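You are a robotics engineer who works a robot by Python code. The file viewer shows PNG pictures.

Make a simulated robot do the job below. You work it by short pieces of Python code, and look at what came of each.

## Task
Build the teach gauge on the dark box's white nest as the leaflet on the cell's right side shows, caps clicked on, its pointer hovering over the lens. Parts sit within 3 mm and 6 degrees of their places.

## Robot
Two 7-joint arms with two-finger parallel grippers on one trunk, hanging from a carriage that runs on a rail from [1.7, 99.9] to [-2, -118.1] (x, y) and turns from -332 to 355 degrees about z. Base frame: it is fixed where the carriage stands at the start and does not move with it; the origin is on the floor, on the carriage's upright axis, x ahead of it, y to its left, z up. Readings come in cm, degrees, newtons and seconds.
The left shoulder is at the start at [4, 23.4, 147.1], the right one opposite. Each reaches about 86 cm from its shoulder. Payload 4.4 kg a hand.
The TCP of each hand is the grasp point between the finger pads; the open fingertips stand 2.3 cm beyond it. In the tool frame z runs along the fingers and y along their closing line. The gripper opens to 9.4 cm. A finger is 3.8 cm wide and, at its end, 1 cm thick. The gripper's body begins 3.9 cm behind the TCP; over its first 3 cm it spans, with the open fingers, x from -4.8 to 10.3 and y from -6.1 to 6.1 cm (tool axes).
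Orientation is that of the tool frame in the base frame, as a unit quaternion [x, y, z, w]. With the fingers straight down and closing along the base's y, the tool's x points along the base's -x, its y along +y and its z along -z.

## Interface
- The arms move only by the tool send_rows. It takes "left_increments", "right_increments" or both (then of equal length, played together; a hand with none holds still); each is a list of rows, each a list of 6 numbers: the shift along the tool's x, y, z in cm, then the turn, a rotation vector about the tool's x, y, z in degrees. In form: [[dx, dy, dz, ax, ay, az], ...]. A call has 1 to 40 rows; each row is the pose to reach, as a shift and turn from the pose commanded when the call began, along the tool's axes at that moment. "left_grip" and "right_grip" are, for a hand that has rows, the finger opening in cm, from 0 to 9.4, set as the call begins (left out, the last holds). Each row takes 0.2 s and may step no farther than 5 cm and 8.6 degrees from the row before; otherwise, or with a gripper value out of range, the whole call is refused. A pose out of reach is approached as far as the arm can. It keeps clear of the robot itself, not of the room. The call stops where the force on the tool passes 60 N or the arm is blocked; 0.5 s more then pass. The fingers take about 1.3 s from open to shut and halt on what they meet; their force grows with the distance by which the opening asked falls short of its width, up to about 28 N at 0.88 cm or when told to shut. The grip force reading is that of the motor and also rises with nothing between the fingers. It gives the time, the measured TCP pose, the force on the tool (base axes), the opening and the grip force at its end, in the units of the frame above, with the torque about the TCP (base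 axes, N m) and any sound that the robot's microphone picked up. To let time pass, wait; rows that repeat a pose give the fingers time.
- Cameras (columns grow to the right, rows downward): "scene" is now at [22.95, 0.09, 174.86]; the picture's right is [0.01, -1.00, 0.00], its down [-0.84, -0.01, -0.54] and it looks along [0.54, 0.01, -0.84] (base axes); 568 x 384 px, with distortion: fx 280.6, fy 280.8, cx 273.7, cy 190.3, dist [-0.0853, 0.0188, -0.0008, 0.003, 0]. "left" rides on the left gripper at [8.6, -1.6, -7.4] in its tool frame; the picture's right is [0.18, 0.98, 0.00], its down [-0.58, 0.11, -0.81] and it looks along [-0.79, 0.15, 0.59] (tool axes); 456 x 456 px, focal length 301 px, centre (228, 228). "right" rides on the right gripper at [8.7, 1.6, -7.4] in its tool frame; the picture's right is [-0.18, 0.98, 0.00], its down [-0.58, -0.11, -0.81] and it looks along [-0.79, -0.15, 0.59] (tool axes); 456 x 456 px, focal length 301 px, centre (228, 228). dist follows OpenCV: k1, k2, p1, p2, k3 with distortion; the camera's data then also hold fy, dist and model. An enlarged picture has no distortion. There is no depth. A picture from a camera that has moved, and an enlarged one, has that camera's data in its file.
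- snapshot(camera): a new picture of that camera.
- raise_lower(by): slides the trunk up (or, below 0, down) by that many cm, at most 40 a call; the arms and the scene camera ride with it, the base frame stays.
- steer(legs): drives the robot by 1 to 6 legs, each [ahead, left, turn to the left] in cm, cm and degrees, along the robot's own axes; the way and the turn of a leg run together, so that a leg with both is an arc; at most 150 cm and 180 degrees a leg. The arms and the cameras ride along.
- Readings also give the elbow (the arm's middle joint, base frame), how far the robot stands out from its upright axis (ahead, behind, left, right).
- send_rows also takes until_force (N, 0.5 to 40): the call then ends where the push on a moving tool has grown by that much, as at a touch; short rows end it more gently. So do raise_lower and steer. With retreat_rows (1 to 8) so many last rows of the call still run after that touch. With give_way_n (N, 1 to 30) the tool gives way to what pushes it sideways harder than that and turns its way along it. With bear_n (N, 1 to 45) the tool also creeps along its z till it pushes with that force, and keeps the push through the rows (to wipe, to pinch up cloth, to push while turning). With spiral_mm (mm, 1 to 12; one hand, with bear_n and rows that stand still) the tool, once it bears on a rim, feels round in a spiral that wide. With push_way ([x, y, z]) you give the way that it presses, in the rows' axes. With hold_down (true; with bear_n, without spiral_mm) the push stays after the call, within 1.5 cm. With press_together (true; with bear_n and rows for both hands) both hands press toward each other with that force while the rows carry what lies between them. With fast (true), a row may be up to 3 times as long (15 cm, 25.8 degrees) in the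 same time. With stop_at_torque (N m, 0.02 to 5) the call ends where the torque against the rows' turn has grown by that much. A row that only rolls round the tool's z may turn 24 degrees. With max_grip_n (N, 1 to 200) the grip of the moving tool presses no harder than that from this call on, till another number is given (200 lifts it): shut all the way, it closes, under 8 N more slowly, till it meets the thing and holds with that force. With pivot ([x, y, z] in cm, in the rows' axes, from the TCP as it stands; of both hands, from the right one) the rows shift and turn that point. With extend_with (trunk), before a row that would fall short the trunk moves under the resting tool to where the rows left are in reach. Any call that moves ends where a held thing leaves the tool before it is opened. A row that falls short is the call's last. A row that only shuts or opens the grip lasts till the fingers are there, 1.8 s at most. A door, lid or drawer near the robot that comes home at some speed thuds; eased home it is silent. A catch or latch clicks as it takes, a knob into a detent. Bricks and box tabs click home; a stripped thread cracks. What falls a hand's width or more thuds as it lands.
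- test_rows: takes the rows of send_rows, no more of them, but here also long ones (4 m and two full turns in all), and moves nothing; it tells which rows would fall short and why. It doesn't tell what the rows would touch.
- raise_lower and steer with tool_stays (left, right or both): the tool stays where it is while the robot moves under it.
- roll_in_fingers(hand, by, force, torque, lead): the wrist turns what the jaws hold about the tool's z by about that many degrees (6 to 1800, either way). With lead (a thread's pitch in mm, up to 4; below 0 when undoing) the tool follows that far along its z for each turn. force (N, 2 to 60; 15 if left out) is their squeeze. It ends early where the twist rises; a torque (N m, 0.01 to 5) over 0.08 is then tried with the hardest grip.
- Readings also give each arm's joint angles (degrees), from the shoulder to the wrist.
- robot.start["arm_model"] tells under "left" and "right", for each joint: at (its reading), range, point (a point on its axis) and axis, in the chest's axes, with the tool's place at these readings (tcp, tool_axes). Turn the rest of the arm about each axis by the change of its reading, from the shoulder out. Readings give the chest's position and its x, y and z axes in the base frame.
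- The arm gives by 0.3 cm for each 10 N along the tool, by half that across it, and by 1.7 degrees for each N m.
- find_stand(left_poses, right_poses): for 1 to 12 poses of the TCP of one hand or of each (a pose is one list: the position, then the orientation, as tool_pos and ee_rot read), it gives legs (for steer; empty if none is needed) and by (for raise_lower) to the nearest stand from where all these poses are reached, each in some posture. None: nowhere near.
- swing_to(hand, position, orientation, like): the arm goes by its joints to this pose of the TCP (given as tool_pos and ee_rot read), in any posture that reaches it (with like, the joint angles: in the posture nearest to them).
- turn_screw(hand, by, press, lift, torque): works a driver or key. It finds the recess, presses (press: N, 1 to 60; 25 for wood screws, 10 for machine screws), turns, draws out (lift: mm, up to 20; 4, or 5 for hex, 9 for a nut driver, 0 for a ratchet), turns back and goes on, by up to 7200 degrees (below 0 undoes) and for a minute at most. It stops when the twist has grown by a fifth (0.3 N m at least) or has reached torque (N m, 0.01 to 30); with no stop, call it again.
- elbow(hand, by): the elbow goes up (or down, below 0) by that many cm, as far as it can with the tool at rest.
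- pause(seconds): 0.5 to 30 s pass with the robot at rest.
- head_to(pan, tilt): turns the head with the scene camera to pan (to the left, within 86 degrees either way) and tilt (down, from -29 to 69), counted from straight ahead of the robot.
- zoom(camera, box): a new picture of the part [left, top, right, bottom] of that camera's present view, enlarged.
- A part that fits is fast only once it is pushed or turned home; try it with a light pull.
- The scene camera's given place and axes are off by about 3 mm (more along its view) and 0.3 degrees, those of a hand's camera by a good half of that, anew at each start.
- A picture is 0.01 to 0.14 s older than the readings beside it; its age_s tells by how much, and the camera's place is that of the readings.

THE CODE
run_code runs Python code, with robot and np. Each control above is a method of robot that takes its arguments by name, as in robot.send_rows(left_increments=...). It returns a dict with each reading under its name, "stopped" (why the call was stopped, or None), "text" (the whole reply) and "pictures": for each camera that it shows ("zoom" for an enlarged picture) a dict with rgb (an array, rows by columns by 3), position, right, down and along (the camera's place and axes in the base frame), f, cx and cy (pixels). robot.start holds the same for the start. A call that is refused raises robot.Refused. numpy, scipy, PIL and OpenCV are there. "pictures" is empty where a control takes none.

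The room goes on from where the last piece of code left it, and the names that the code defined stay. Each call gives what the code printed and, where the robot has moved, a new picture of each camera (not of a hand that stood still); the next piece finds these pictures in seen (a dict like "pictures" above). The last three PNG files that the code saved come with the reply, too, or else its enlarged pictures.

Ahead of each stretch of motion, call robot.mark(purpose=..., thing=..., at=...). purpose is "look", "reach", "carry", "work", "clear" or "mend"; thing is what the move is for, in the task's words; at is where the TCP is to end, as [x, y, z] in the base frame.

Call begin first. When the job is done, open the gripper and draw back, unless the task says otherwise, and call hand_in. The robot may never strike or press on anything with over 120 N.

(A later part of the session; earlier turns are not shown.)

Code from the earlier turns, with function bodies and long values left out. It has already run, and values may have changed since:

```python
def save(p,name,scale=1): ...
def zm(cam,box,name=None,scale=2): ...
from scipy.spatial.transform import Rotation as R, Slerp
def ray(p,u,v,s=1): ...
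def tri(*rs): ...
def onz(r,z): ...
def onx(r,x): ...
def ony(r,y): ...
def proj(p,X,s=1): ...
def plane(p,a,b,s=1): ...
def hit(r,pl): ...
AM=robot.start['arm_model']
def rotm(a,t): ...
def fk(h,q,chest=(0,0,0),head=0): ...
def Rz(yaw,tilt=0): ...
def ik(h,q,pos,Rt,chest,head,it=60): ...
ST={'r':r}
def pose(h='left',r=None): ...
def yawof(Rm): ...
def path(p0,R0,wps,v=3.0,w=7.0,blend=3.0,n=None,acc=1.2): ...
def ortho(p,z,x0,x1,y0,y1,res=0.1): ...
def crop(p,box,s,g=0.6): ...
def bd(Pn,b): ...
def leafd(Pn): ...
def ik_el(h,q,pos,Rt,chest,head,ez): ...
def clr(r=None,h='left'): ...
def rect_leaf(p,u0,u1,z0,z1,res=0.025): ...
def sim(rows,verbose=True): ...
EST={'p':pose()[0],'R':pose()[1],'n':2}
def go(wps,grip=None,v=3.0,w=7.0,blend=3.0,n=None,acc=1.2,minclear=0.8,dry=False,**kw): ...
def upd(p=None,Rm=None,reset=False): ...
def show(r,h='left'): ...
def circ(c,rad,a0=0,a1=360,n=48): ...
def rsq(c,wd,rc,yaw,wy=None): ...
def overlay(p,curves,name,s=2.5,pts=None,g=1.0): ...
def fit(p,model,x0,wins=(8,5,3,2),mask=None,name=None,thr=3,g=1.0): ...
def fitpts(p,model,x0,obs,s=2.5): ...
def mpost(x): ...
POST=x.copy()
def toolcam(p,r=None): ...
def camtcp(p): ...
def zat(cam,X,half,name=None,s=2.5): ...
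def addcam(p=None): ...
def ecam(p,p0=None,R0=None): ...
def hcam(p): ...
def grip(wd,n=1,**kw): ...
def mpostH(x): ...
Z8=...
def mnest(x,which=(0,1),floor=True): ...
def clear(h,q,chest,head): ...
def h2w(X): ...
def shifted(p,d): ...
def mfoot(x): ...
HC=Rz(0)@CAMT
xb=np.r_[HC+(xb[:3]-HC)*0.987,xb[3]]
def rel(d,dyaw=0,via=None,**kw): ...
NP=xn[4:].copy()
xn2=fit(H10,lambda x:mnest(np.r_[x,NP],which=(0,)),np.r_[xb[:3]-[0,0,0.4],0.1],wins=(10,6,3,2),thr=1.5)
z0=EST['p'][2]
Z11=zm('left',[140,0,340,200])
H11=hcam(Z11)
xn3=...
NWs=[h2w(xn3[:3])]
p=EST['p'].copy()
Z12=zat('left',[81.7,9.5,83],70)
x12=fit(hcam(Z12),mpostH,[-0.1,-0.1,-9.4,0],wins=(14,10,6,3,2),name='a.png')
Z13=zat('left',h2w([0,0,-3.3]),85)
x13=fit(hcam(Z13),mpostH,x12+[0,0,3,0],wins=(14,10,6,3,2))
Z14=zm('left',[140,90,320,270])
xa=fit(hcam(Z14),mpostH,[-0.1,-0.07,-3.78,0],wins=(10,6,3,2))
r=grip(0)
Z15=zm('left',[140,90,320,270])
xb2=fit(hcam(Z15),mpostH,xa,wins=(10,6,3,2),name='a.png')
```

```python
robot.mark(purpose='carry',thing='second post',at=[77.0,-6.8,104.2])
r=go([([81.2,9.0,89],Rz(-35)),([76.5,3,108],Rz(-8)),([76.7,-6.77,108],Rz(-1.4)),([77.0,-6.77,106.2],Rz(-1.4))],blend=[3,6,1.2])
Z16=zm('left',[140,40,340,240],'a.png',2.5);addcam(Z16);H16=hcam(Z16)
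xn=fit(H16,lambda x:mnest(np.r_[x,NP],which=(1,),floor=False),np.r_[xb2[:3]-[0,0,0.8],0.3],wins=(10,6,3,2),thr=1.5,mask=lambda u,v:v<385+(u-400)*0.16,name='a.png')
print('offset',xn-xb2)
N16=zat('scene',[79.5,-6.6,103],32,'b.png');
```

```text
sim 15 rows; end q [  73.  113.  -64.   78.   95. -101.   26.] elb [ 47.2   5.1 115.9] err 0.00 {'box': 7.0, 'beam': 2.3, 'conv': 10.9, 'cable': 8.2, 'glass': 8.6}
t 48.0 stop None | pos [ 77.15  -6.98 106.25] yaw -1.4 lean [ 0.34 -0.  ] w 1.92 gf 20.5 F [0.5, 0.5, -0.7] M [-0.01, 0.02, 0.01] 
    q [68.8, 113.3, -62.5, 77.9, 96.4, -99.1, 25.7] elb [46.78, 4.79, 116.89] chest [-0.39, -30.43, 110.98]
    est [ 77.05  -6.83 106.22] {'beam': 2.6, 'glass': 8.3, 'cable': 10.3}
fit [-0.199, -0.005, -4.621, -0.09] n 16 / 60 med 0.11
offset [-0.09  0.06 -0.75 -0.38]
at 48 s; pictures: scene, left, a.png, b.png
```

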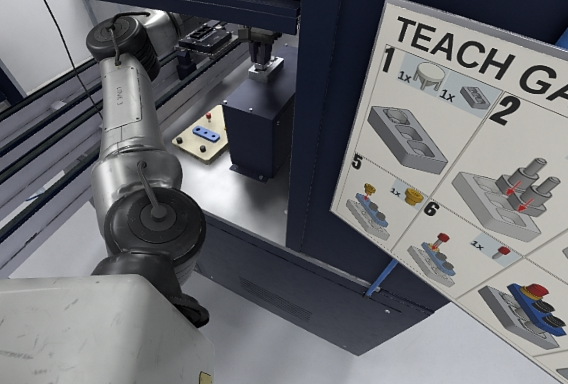

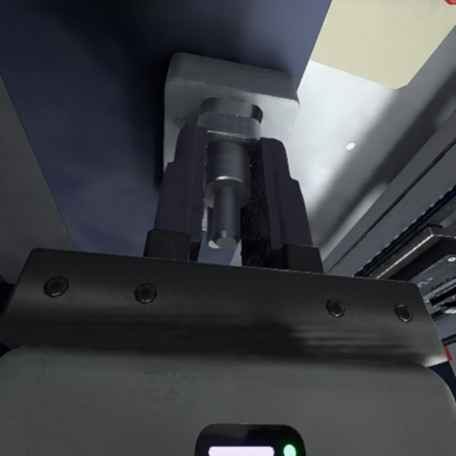

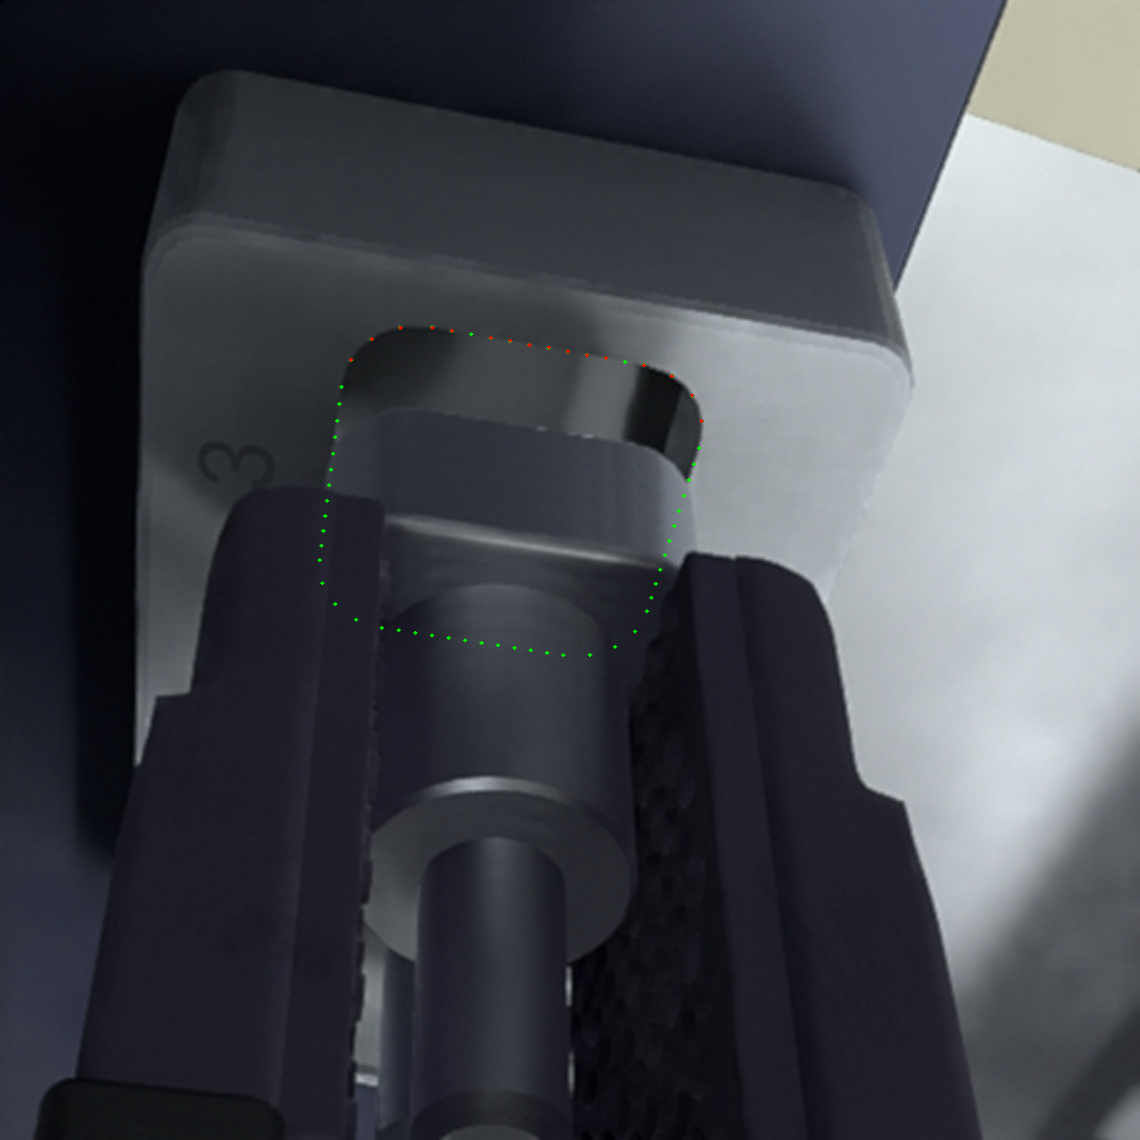

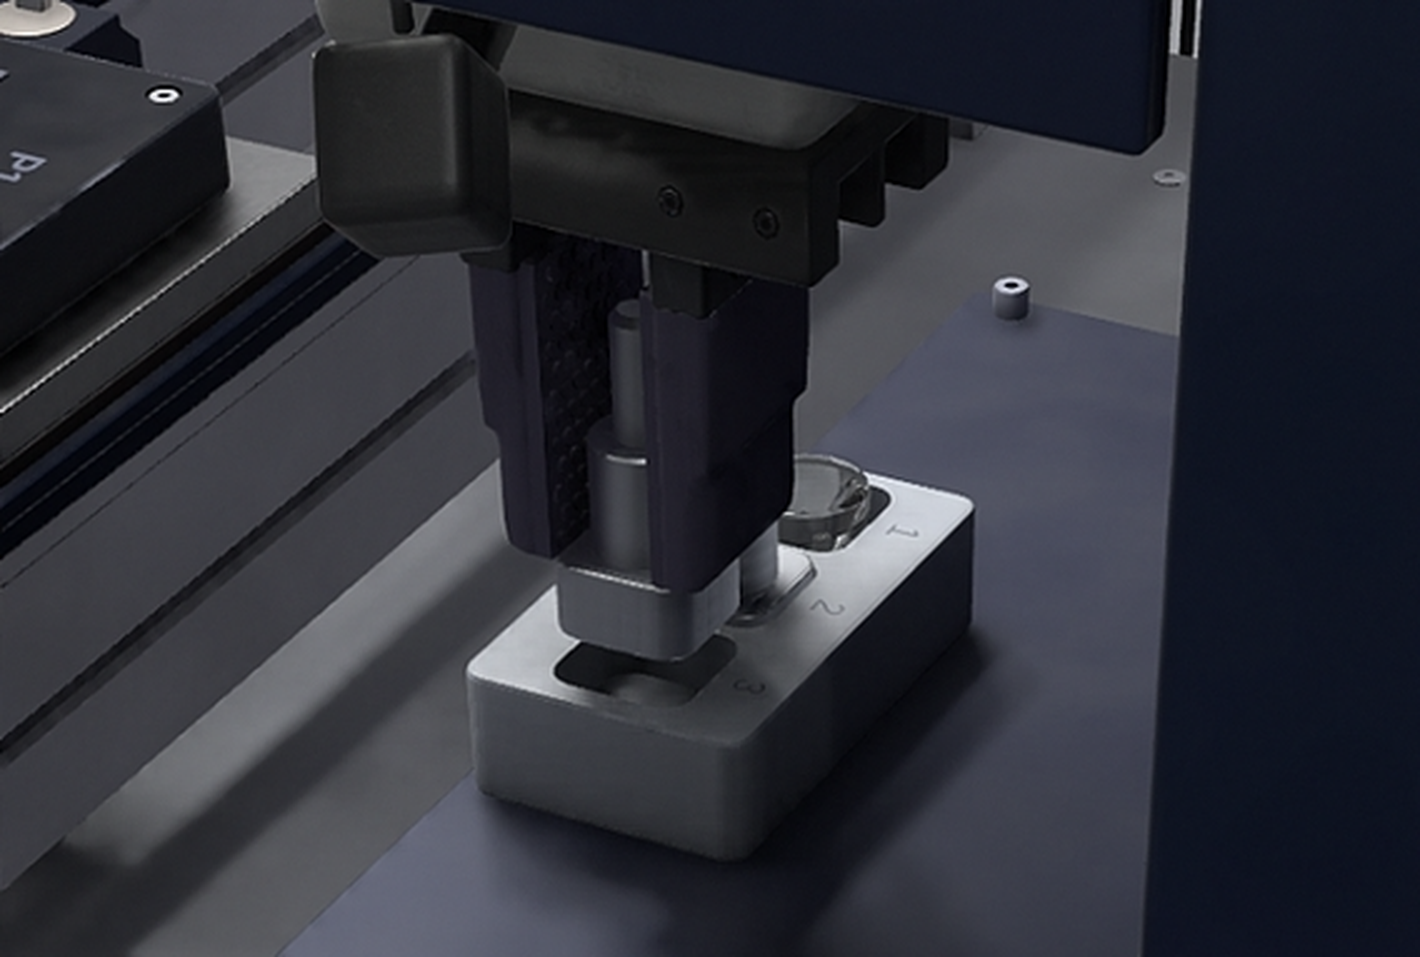

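```python
z0=EST['p'][2]
r=rel([-0.07,0.07,-2.08],-0.2,via=[[-0.07,0.07,-0.4]],v=0.3,acc=0.3,blend=0.05,until_force=5)
print('sank',z0-r['left_tool_pos'][2])
Z17=zm('left',[140,40,340,240]);H17=hcam(Z17)
overlay(H17,mnest(np.r_[xb2[:3]+[0,0,1.2],0.1,NP],which=(1,),floor=False)+mpostH(xb2)[1:3],'a.png',g=0.6)
zat('scene',[79.5,-6.6,103],32,'b.png');
```

```text
sim 7 rows; end q [ 70. 114. -67.  79.  97. -96.  26.] elb [ 46.9   5.3 116.5] err 0.00 {'beam': 2.6, 'glass': 8.3, 'cable': 9.8}
t 49.7 stop None | pos [ 77.01  -6.78 104.14] yaw -1.4 lean [0.35 0.11] w 1.92 gf 20.0 F [-1.3, 0.6, 0.5] M [-0.01, 0.0, -0.01] 
    q [69.4, 113.9, -66.4, 79.0, 97.1, -95.8, 25.9] elb [46.73, 5.34, 116.37] chest [-0.38, -30.42, 110.99]
    est [ 76.99  -6.77 104.14] {'beam': 2.8, 'glass': 8.5, 'cable': 10.0}
sank 2.075000000000003
at 50 s; pictures: scene, left, a.png, b.png
```

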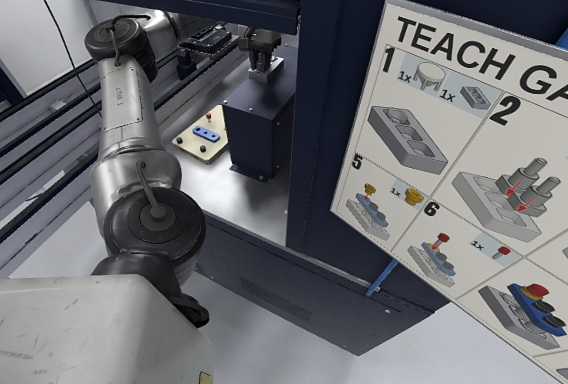

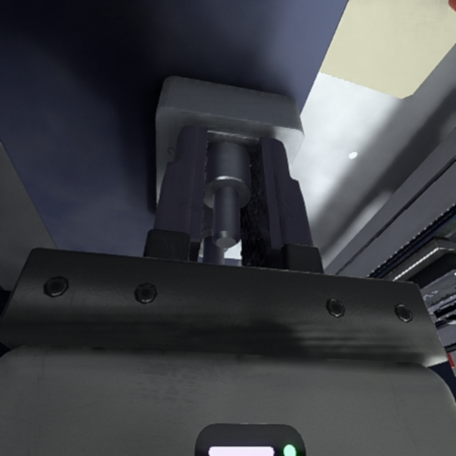

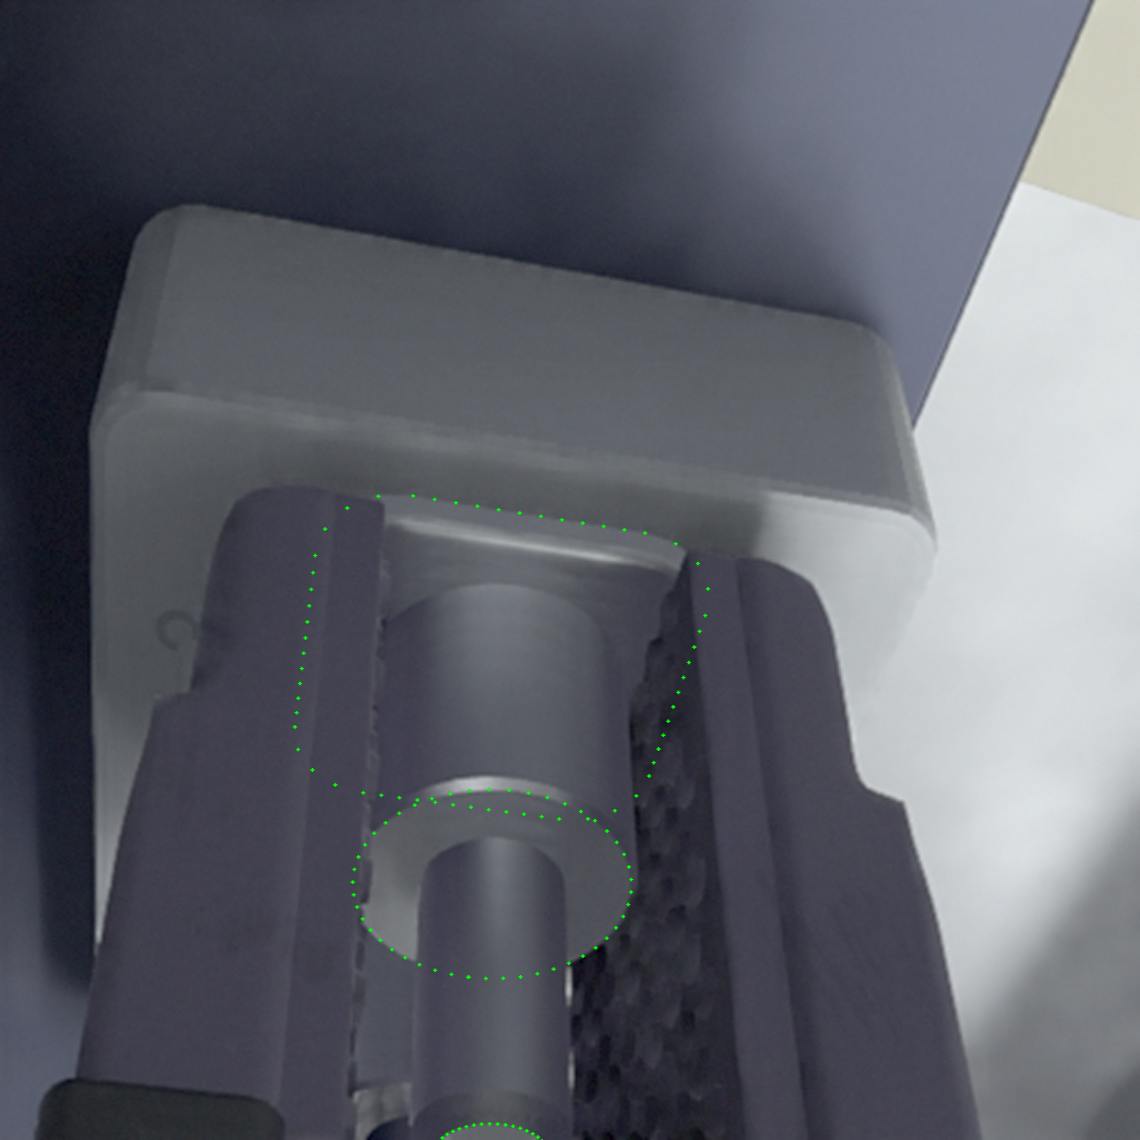

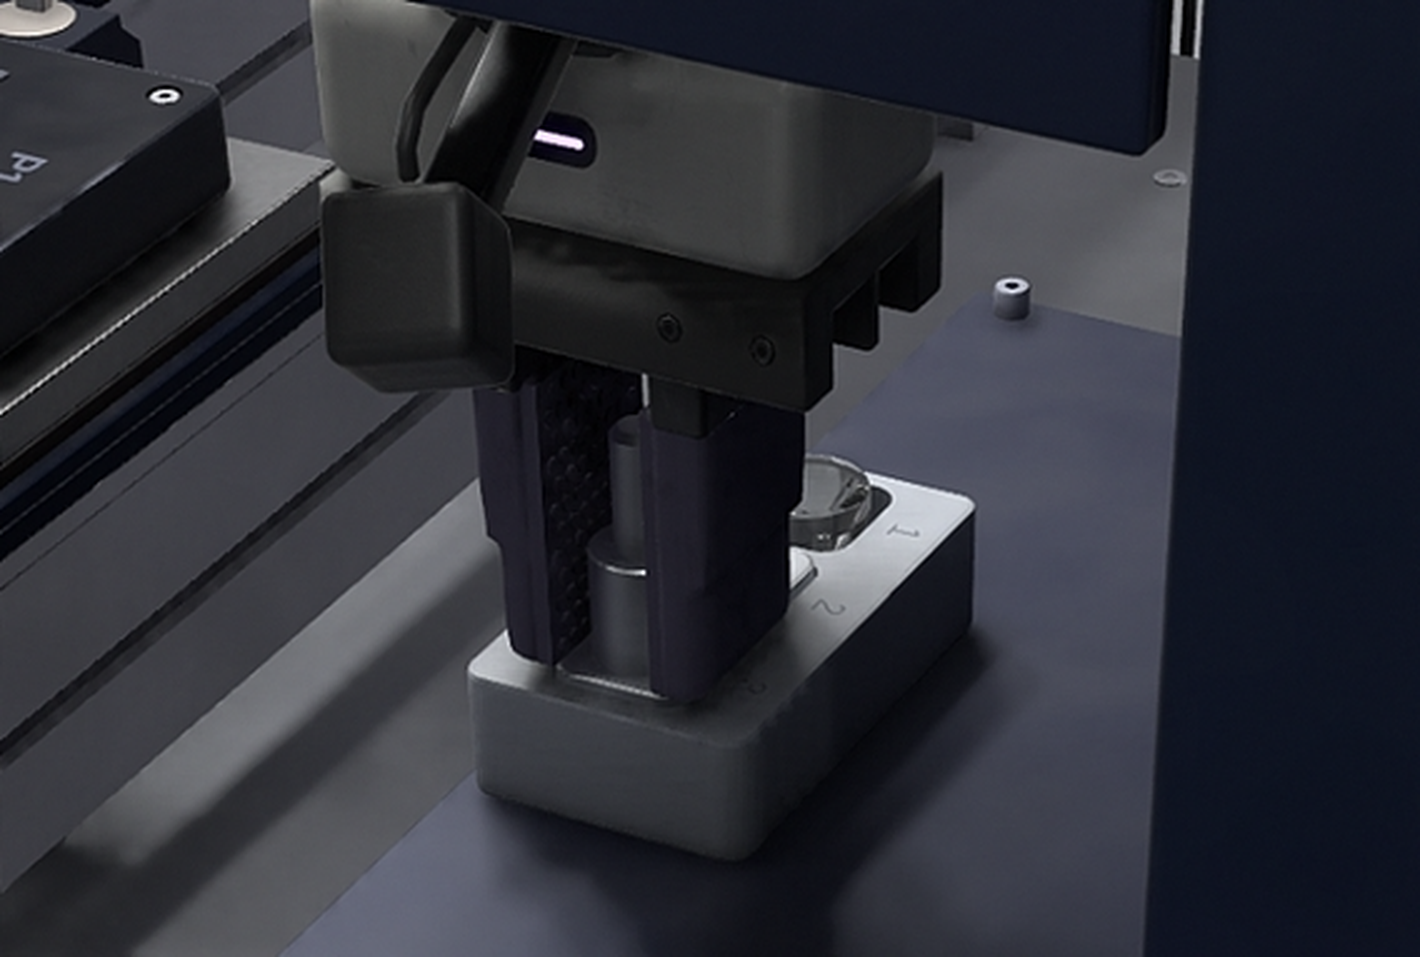

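```python
P3=h2w(xb2[:3]);print('post3 foot',P3)
robot.mark(purpose='clear',thing='second post',at=[76.8,-6.8,109.5])
r=grip(4.6)
r=robot.elbow(hand='left',by=-5);ST['r']=r;show(r);upd(EST['p'],EST['R'])
robot.mark(purpose='reach',thing='blue bar',at=[67.35,9.6,82.5])
p=EST['p'].copy()
r=go([([p[0]-0.3,p[1],109.6],Rz(-1.4)),([72,4,106.5],Rz(38)),([67.8,9.8,97],Rz(74)),([67.35,9.6,86.2],Rz(84.2))],blend=[1.2,5,3])
Z18=zm('left',[110,0,360,250],'a.png',2.5);addcam(Z18)
zat('scene',[79.5,-6.6,103],32,'b.png');
```

```text
post3 foot [ 76.89  -6.83 100.27]
t 50.6 stop None | pos [ 77.04  -6.78 104.08] yaw -1.4 lean [0.23 0.11] w 4.61 gf 0.0 F [0.2, -1.0, 0.1] M [0.0, -0.02, 0.0] 
    q [69.4, 113.8, -66.6, 79.0, 97.1, -95.7, 25.9] elb [46.73, 5.34, 116.37] chest [-0.38, -30.42, 110.98]
    {'left_mean force': [-0.18, -0.04, 0.63], 'right_mean force': [-0.12, -0.03, -0.06]}
t 51.7 stop None | pos [ 77.02  -6.8  104.1 ] yaw -1.4 lean [ 0.23 -0.  ] w 4.61 gf 0.0 F [0.2, -0.3, -0.8] M [0.01, -0.02, 0.0] 
    q [88.6, 111.2, -73.6, 79.0, 87.5, -104.7, 26.2] elb [47.72, 4.86, 111.79] chest [-0.53, -30.54, 110.9]
sim 19 rows; end q [ 107.  136. -101.   84.   78.  -90.   94.] elb [ 34.7  12.  103. ] err 0.00 {'beam': 5.2, 'cable': 2.7, 'box': 7.5, 'glass': 11.5, 'conv': 10.2}
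t 56.0 stop None | pos [67.23  9.64 86.13] yaw 84.0 lean [-0.25 -0.07] w 4.61 gf 0.1 F [-0.5, -0.4, 0.2] M [-0.03, 0.0, 0.03] 
    q [86.4, 132.0, -104.9, 84.0, 94.5, -73.1, 94.9] elb [36.22, 12.39, 111.66] chest [-0.53, -30.52, 111.13]
    est [67.31  9.61 86.18] {'cable': 2.9, 'box': 7.3, 'beam': 9.6}
at 56 s; pictures: scene, left, a.png, b.png
```

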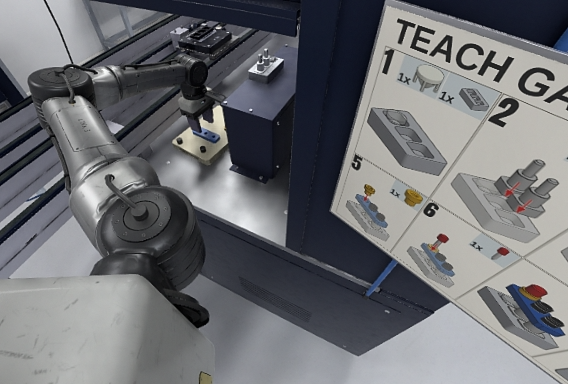

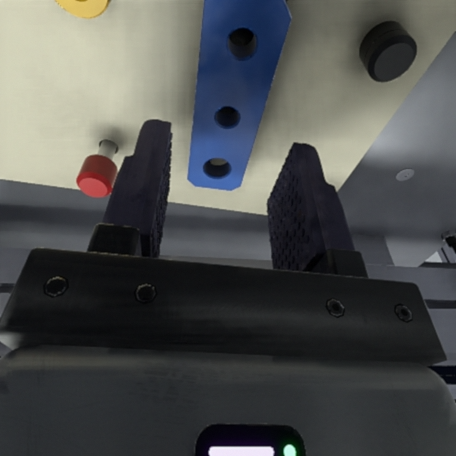

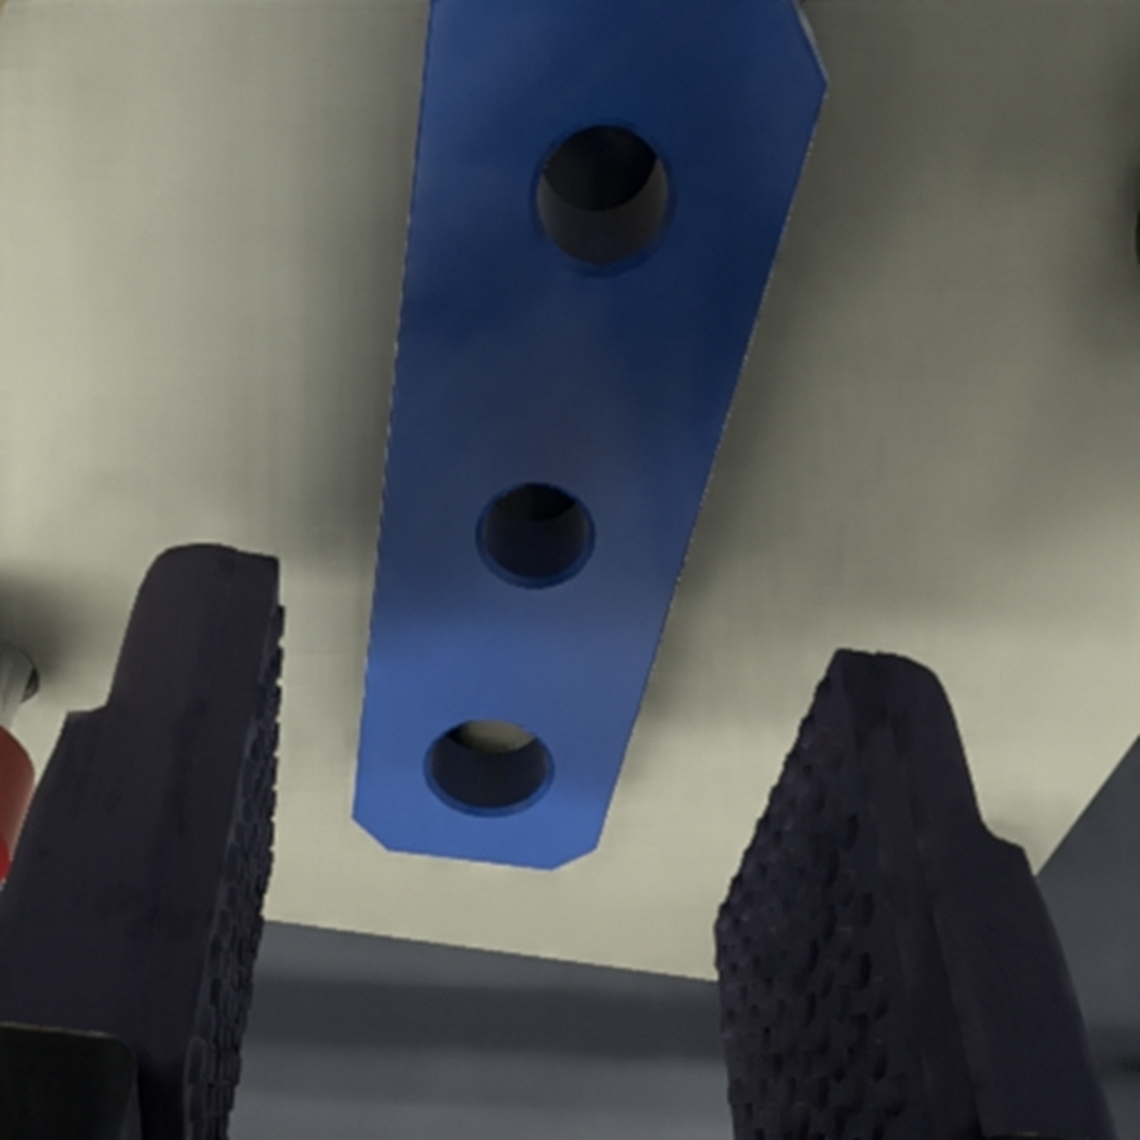

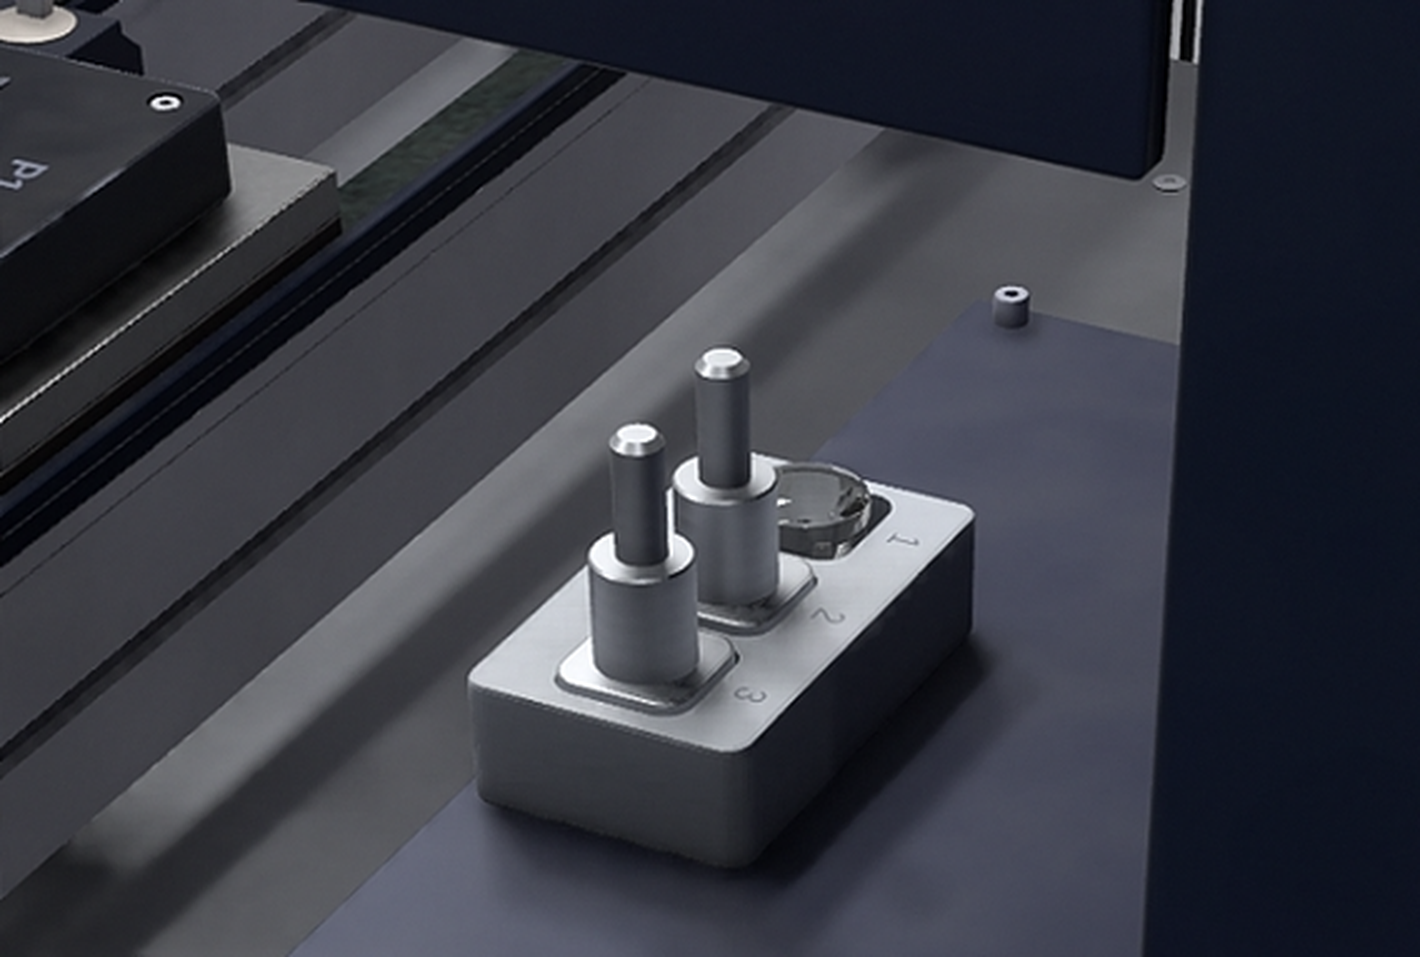

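```python
AM['left']['range'][5]=[-103.0,115.0]
def seg(a,b,n=16): return np.linspace(np.array(a,float),np.array(b,float),n)
def mbar(x):
    c=np.array(x[:3]);Rm=rotm([0,0,1],np.radians(x[3]));r1,r2,hw,hl,th,r3=x[4:10]
    if len(x)>10:Rm=Rm@R.from_rotvec([x[10],x[11],0],degrees=True).as_matrix()
    Cs=[circ([-3.2,0,0],r1),circ([0,0,0],r1),circ([3.2,0,0],r2),seg([-4.1,-hw,0],[4.1,-hw,0],30),seg([-4.1,hw,0],[4.1,hw,0],30),seg([hl,-0.8,0],[hl,0.8,0]),
        circ([-3.2,0,-(r1-r3)],r3),circ([3.2,0,-th],r2-(r1-r3),-35,50,12)]
    return [C@Rm.T+c for C in Cs]
H18=hcam(Z18)
x=fitpts(H18,mbar,[-0.8,0,-5.1,0,0.6,0.8,1.5,5,1.1,0.52],{0:[(529,198),(677,198),(602,277),(603,117)],1:[(476,535),(595,535),(535,589),(535,481)],2:[(424,766),(554,768),(489,816)],3:[(428,30),(394,370),(356,790)],4:[(820,110),(710,470),(602,830)],5:[(400,851),(540,868)],6:[(537,196),(669,196),(602,264),(603,125)],7:[(493,753),(465,745)]})
x=fit(H18,mbar,x,wins=(1.6,1.2),name='a.png',thr=1.5)
BAR=x[4:].copy();xbar=x[:4].copy();print(h2w(xbar[:3]))
C18=zm('left',[336,0,440,104],'b.png',2.5);C18e=ecam(C18)
PT18=zm('left',[50,120,146,216],'c.png',2.5);PT18e=ecam(PT18)
```

```text
fitpts [-0.588, -0.122, -4.861, 0.551, 0.604, 0.767, 1.545, 4.715, 1.138, 0.539] rms 2.38
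fit [-0.531, -0.117, -4.953, 0.538, 0.61, 0.782, 1.56, 4.772, 1.102, 0.533] n 259 / 280 med 0.20
[67.37  9.07 81.23]
at 56 s; pictures: a.png, b.png, c.png
```

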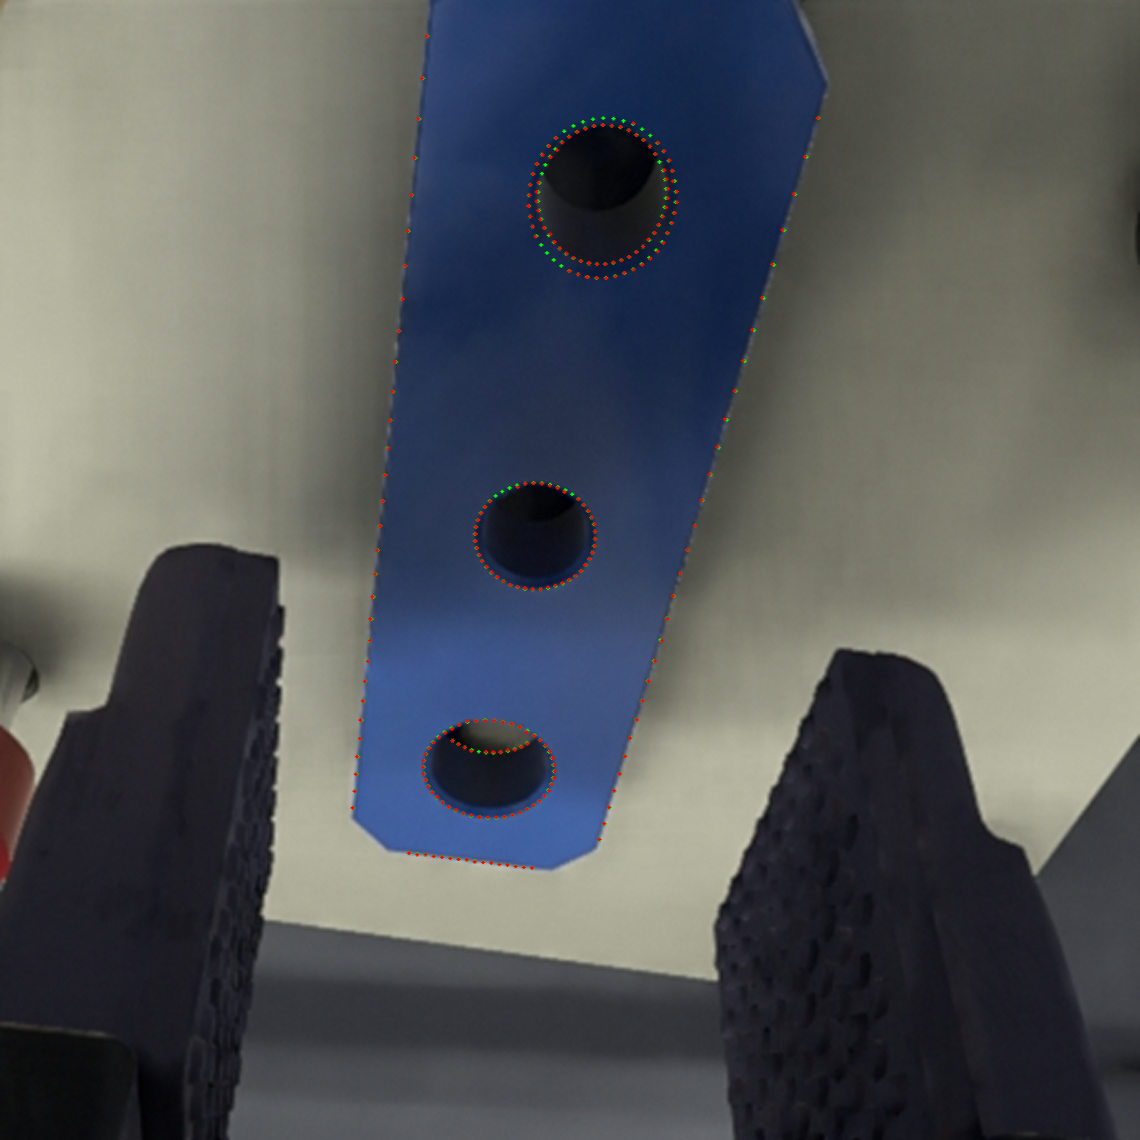

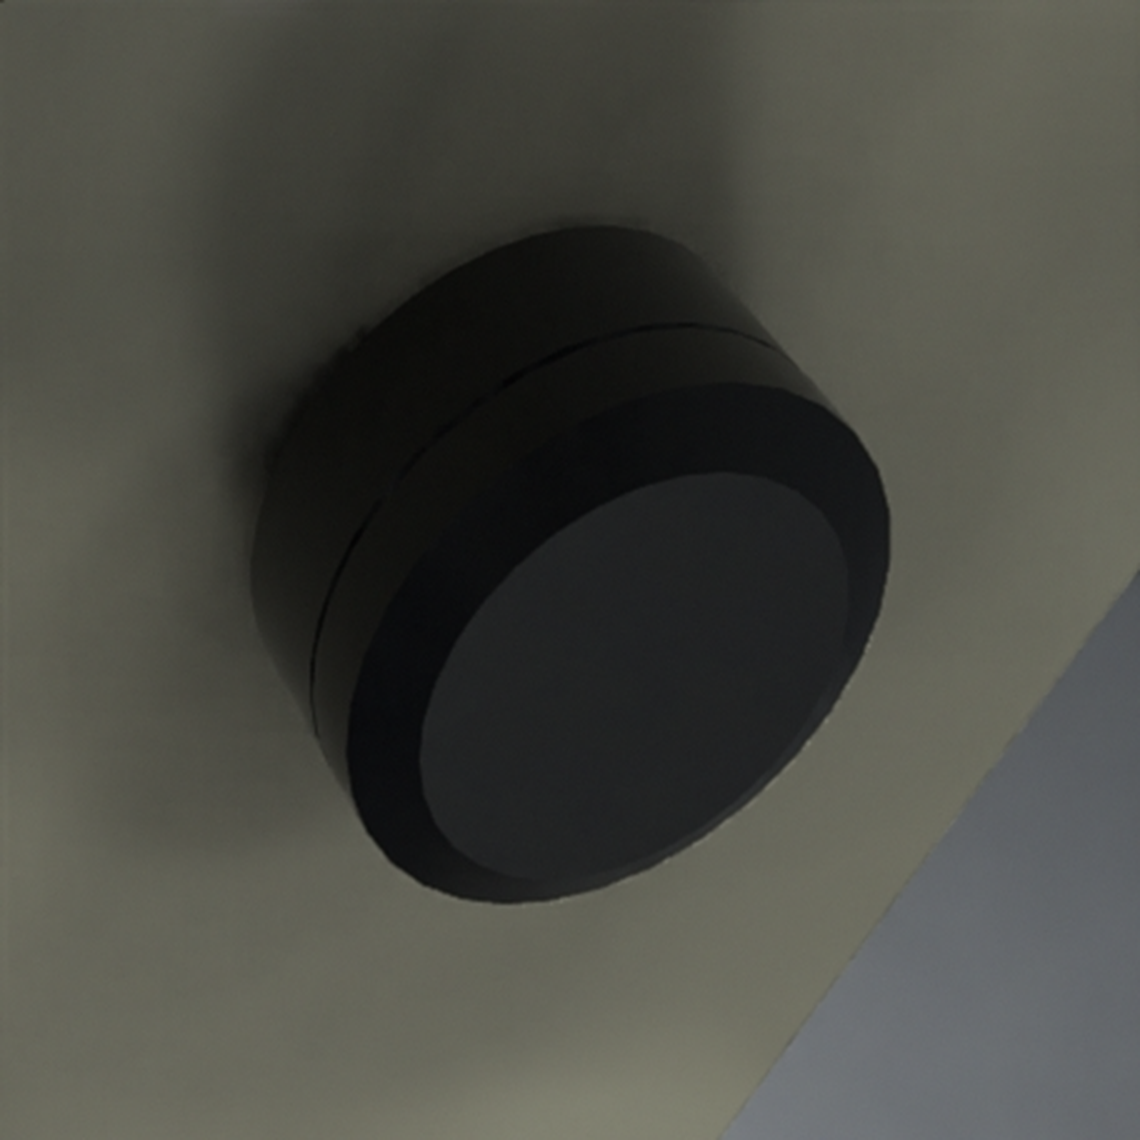

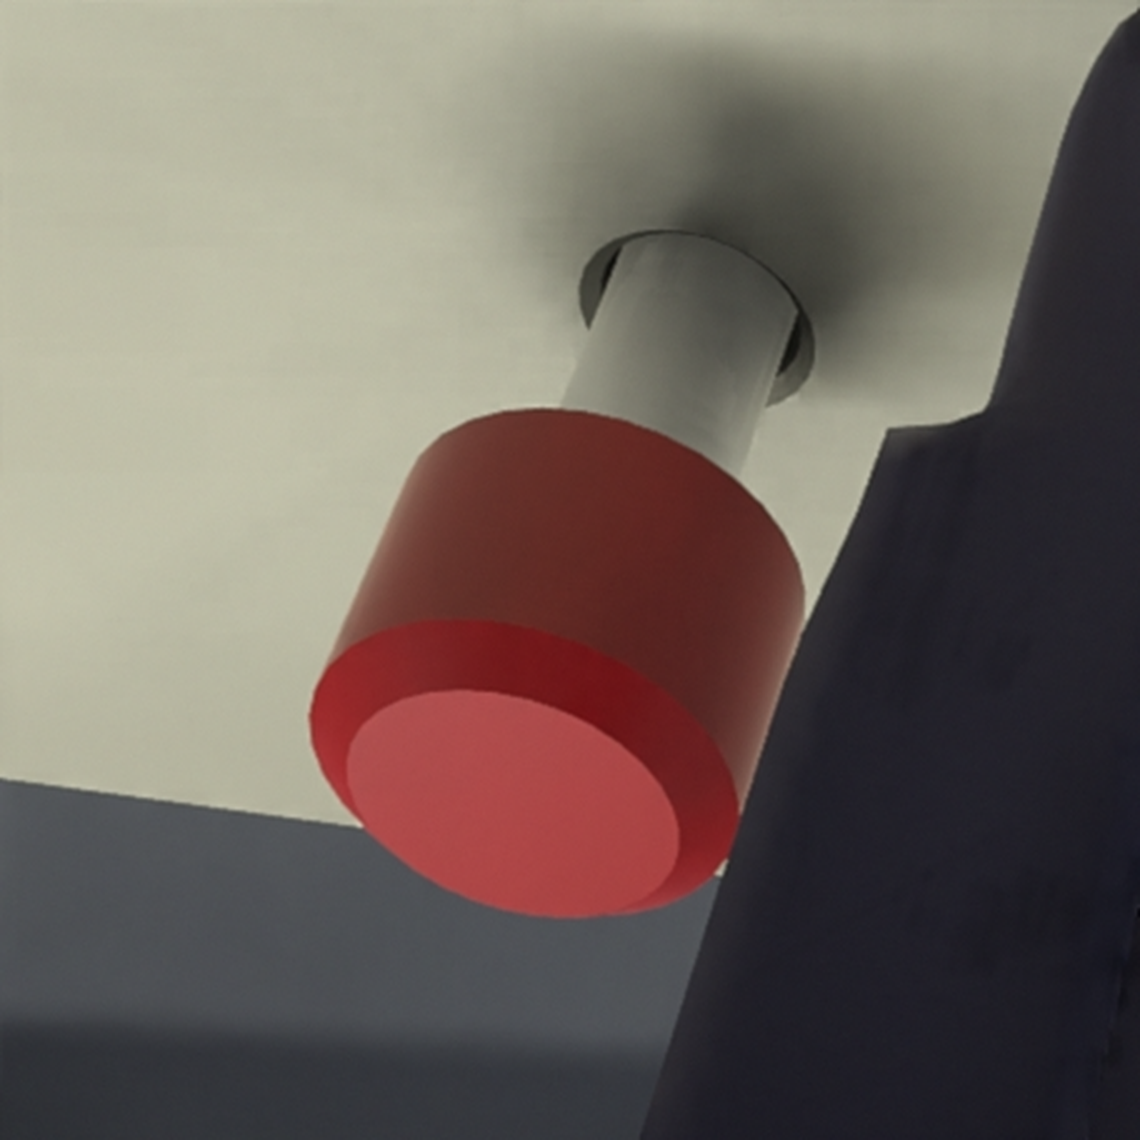

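```python
ZTR=80.02
def mcap(x,cam=None):
    c=np.array(x[:3]);ro,h,rt,h2=x[3:7]
    Rm=R.from_rotvec([x[7],x[8],0],degrees=True).as_matrix() if len(x)>7 else np.eye(3)
    d=(HC if cam is None else cam['position'])-c;a=np.degrees(np.arctan2(d[1],d[0]))
    sil=lambda s:seg(circ([0,0,0.15],ro,a+s,a+s,1)[0],circ([0,0,h2-0.1],ro,a+s,a+s,1)[0],10)
    s=np.degrees(np.arccos(ro/np.linalg.norm(d[:2])))
    return [C@Rm.T+c for C in [circ([0,0,h],rt),circ([0,0,h2],ro,a-115,a+115,36),circ([0,0,0],ro,a-80,a+80,30),sil(s),sil(-s)]]
x=fitpts(C18e,lambda x:mcap(np.r_[x[:2],ZTR,x[2:]],C18e),[61.2,5.9,0.9,1.5,0.7,1.3],{0:[(720,472),(848,590),(420,760),(545,878),(540,545)],1:[(730,383),(890,535),(348,760),(510,903),(600,420)],2:[(600,225),(450,270),(252,570),(680,245)]})
x=fit(C18e,lambda x:mcap(np.r_[x[:2],ZTR,x[2:]],C18e),x,wins=(4,2),name='b.png',thr=1,g=0.6);CAP=x[2:].copy();CAPR=x[:2].copy()
def mptr(x,cam):
    return mcap(np.r_[x[:2],ZTR+x[2],x[3:7],x[10:12]],cam)+[circ([x[7],x[8],ZTR],x[9])]
x=fitpts(PT18e,lambda x:mptr(np.r_[x,0,0],PT18e),[73.85,12.1,1.5,0.9,1.6,0.7,1.4,73.85,12.1,0.55],{0:[(348,770),(465,689),(679,835),(570,916),(600,725)],1:[(309,720),(470,619),(738,810),(620,660)],2:[(550,408),(700,448),(804,590),(430,443)],5:[(580,290),(670,230),(815,350),(760,262)]})
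x=fit(PT18e,lambda x:mptr(x,PT18e),np.r_[x,0,0],wins=(4,2),name='c.png',thr=2);PTR=x.copy()
r=rel(xbar[:3]-[-0.65,-0.07,-1.32],0.5,v=1.5,acc=0.6)
Z19=zm('left',[120,60,340,280]);addcam(Z19)
mb=lambda x:mbar(np.r_[x[:4],BAR,x[4:]])
xa=fit(hcam(Z19),lambda x:mb(x)[:6],[-0.65,-0.07,-1.32,0],wins=(8,5,3),thr=1.5,g=0.6)
xa=fit(hcam(Z19),mb,xa,wins=(2,1.5),thr=1.5,g=0.6)
assert abs(xa[1]+0.07)<0.2 and r['stopped'] is None and abs(r['left_force'][2])<3
r=grip(0)
Z20=zm('left',[120,60,340,280])
xbar=fit(hcam(Z20),mb,xa,wins=(3,2,1.5),thr=1.5,g=0.6,name='a.png')
```

```text
fitpts [61.176, 5.893, 0.868, 1.549, 0.688, 1.43] rms 12.17
fit [61.176, 5.92, 0.886, 1.528, 0.692, 1.327] n 107 / 134 med 0.16
fitpts [74.371, 13.465, 0.336, 0.937, 1.67, 0.734, 1.436, 73.729, 12.259, 0.526] rms 1.92
fit [263.551, 389.329, -393.722, 28.848, 52.719, 22.17, 45.764, 73.735, 12.265, 0.527, 2.255, -0.803] n 165 / 182 med 0.17
sim 5 rows; end q [  90.  131. -111.   82.   94.  -69.   95.] elb [ 36.8  12.1 110.1] err 0.00 {'cable': 2.7, 'box': 7.4, 'beam': 9.9, 'conv': 9.2}
t 57.2 stop None | pos [67.38  9.71 82.47] yaw 84.3 lean [-0.32  0.02] w 4.61 gf 0.0 F [-0.4, 0.3, 0.2] M [0.04, 0.01, 0.04] 
    q [89.2, 130.7, -110.9, 81.9, 93.8, -69.1, 94.9] elb [36.93, 12.01, 110.36] chest [-0.53, -30.52, 111.13]
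    est [67.37  9.72 82.52] {'cable': 3.1, 'box': 7.1, 'conv': 9.4}
fit [-0.625, -0.137, -1.41, 0.036] n 206 / 220 med 0.33
fit [-0.655, -0.139, -1.388, 0.025] n 235 / 280 med 0.29
t 58.4 stop None | pos [67.39  9.71 82.48] yaw 84.3 lean [-0.32  0.02] w 3.16 gf 22.4 F [-0.2, -0.2, 0.6] M [0.01, -0.01, 0.03] 
    q [89.2, 130.7, -110.8, 82.0, 93.8, -69.1, 94.9] elb [36.93, 12.01, 110.36] chest [-0.53, -30.52, 111.13]
    {'left_mean force': [0.07, -0.16, -0.07], 'right_mean force': [0.2, -0.14, 0.09]}
fit [-0.655, -0.082, -1.4, 0.002] n 245 / 280 med 0.26
at 58 s; pictures: scene, left, b.png, c.png, a.png
```

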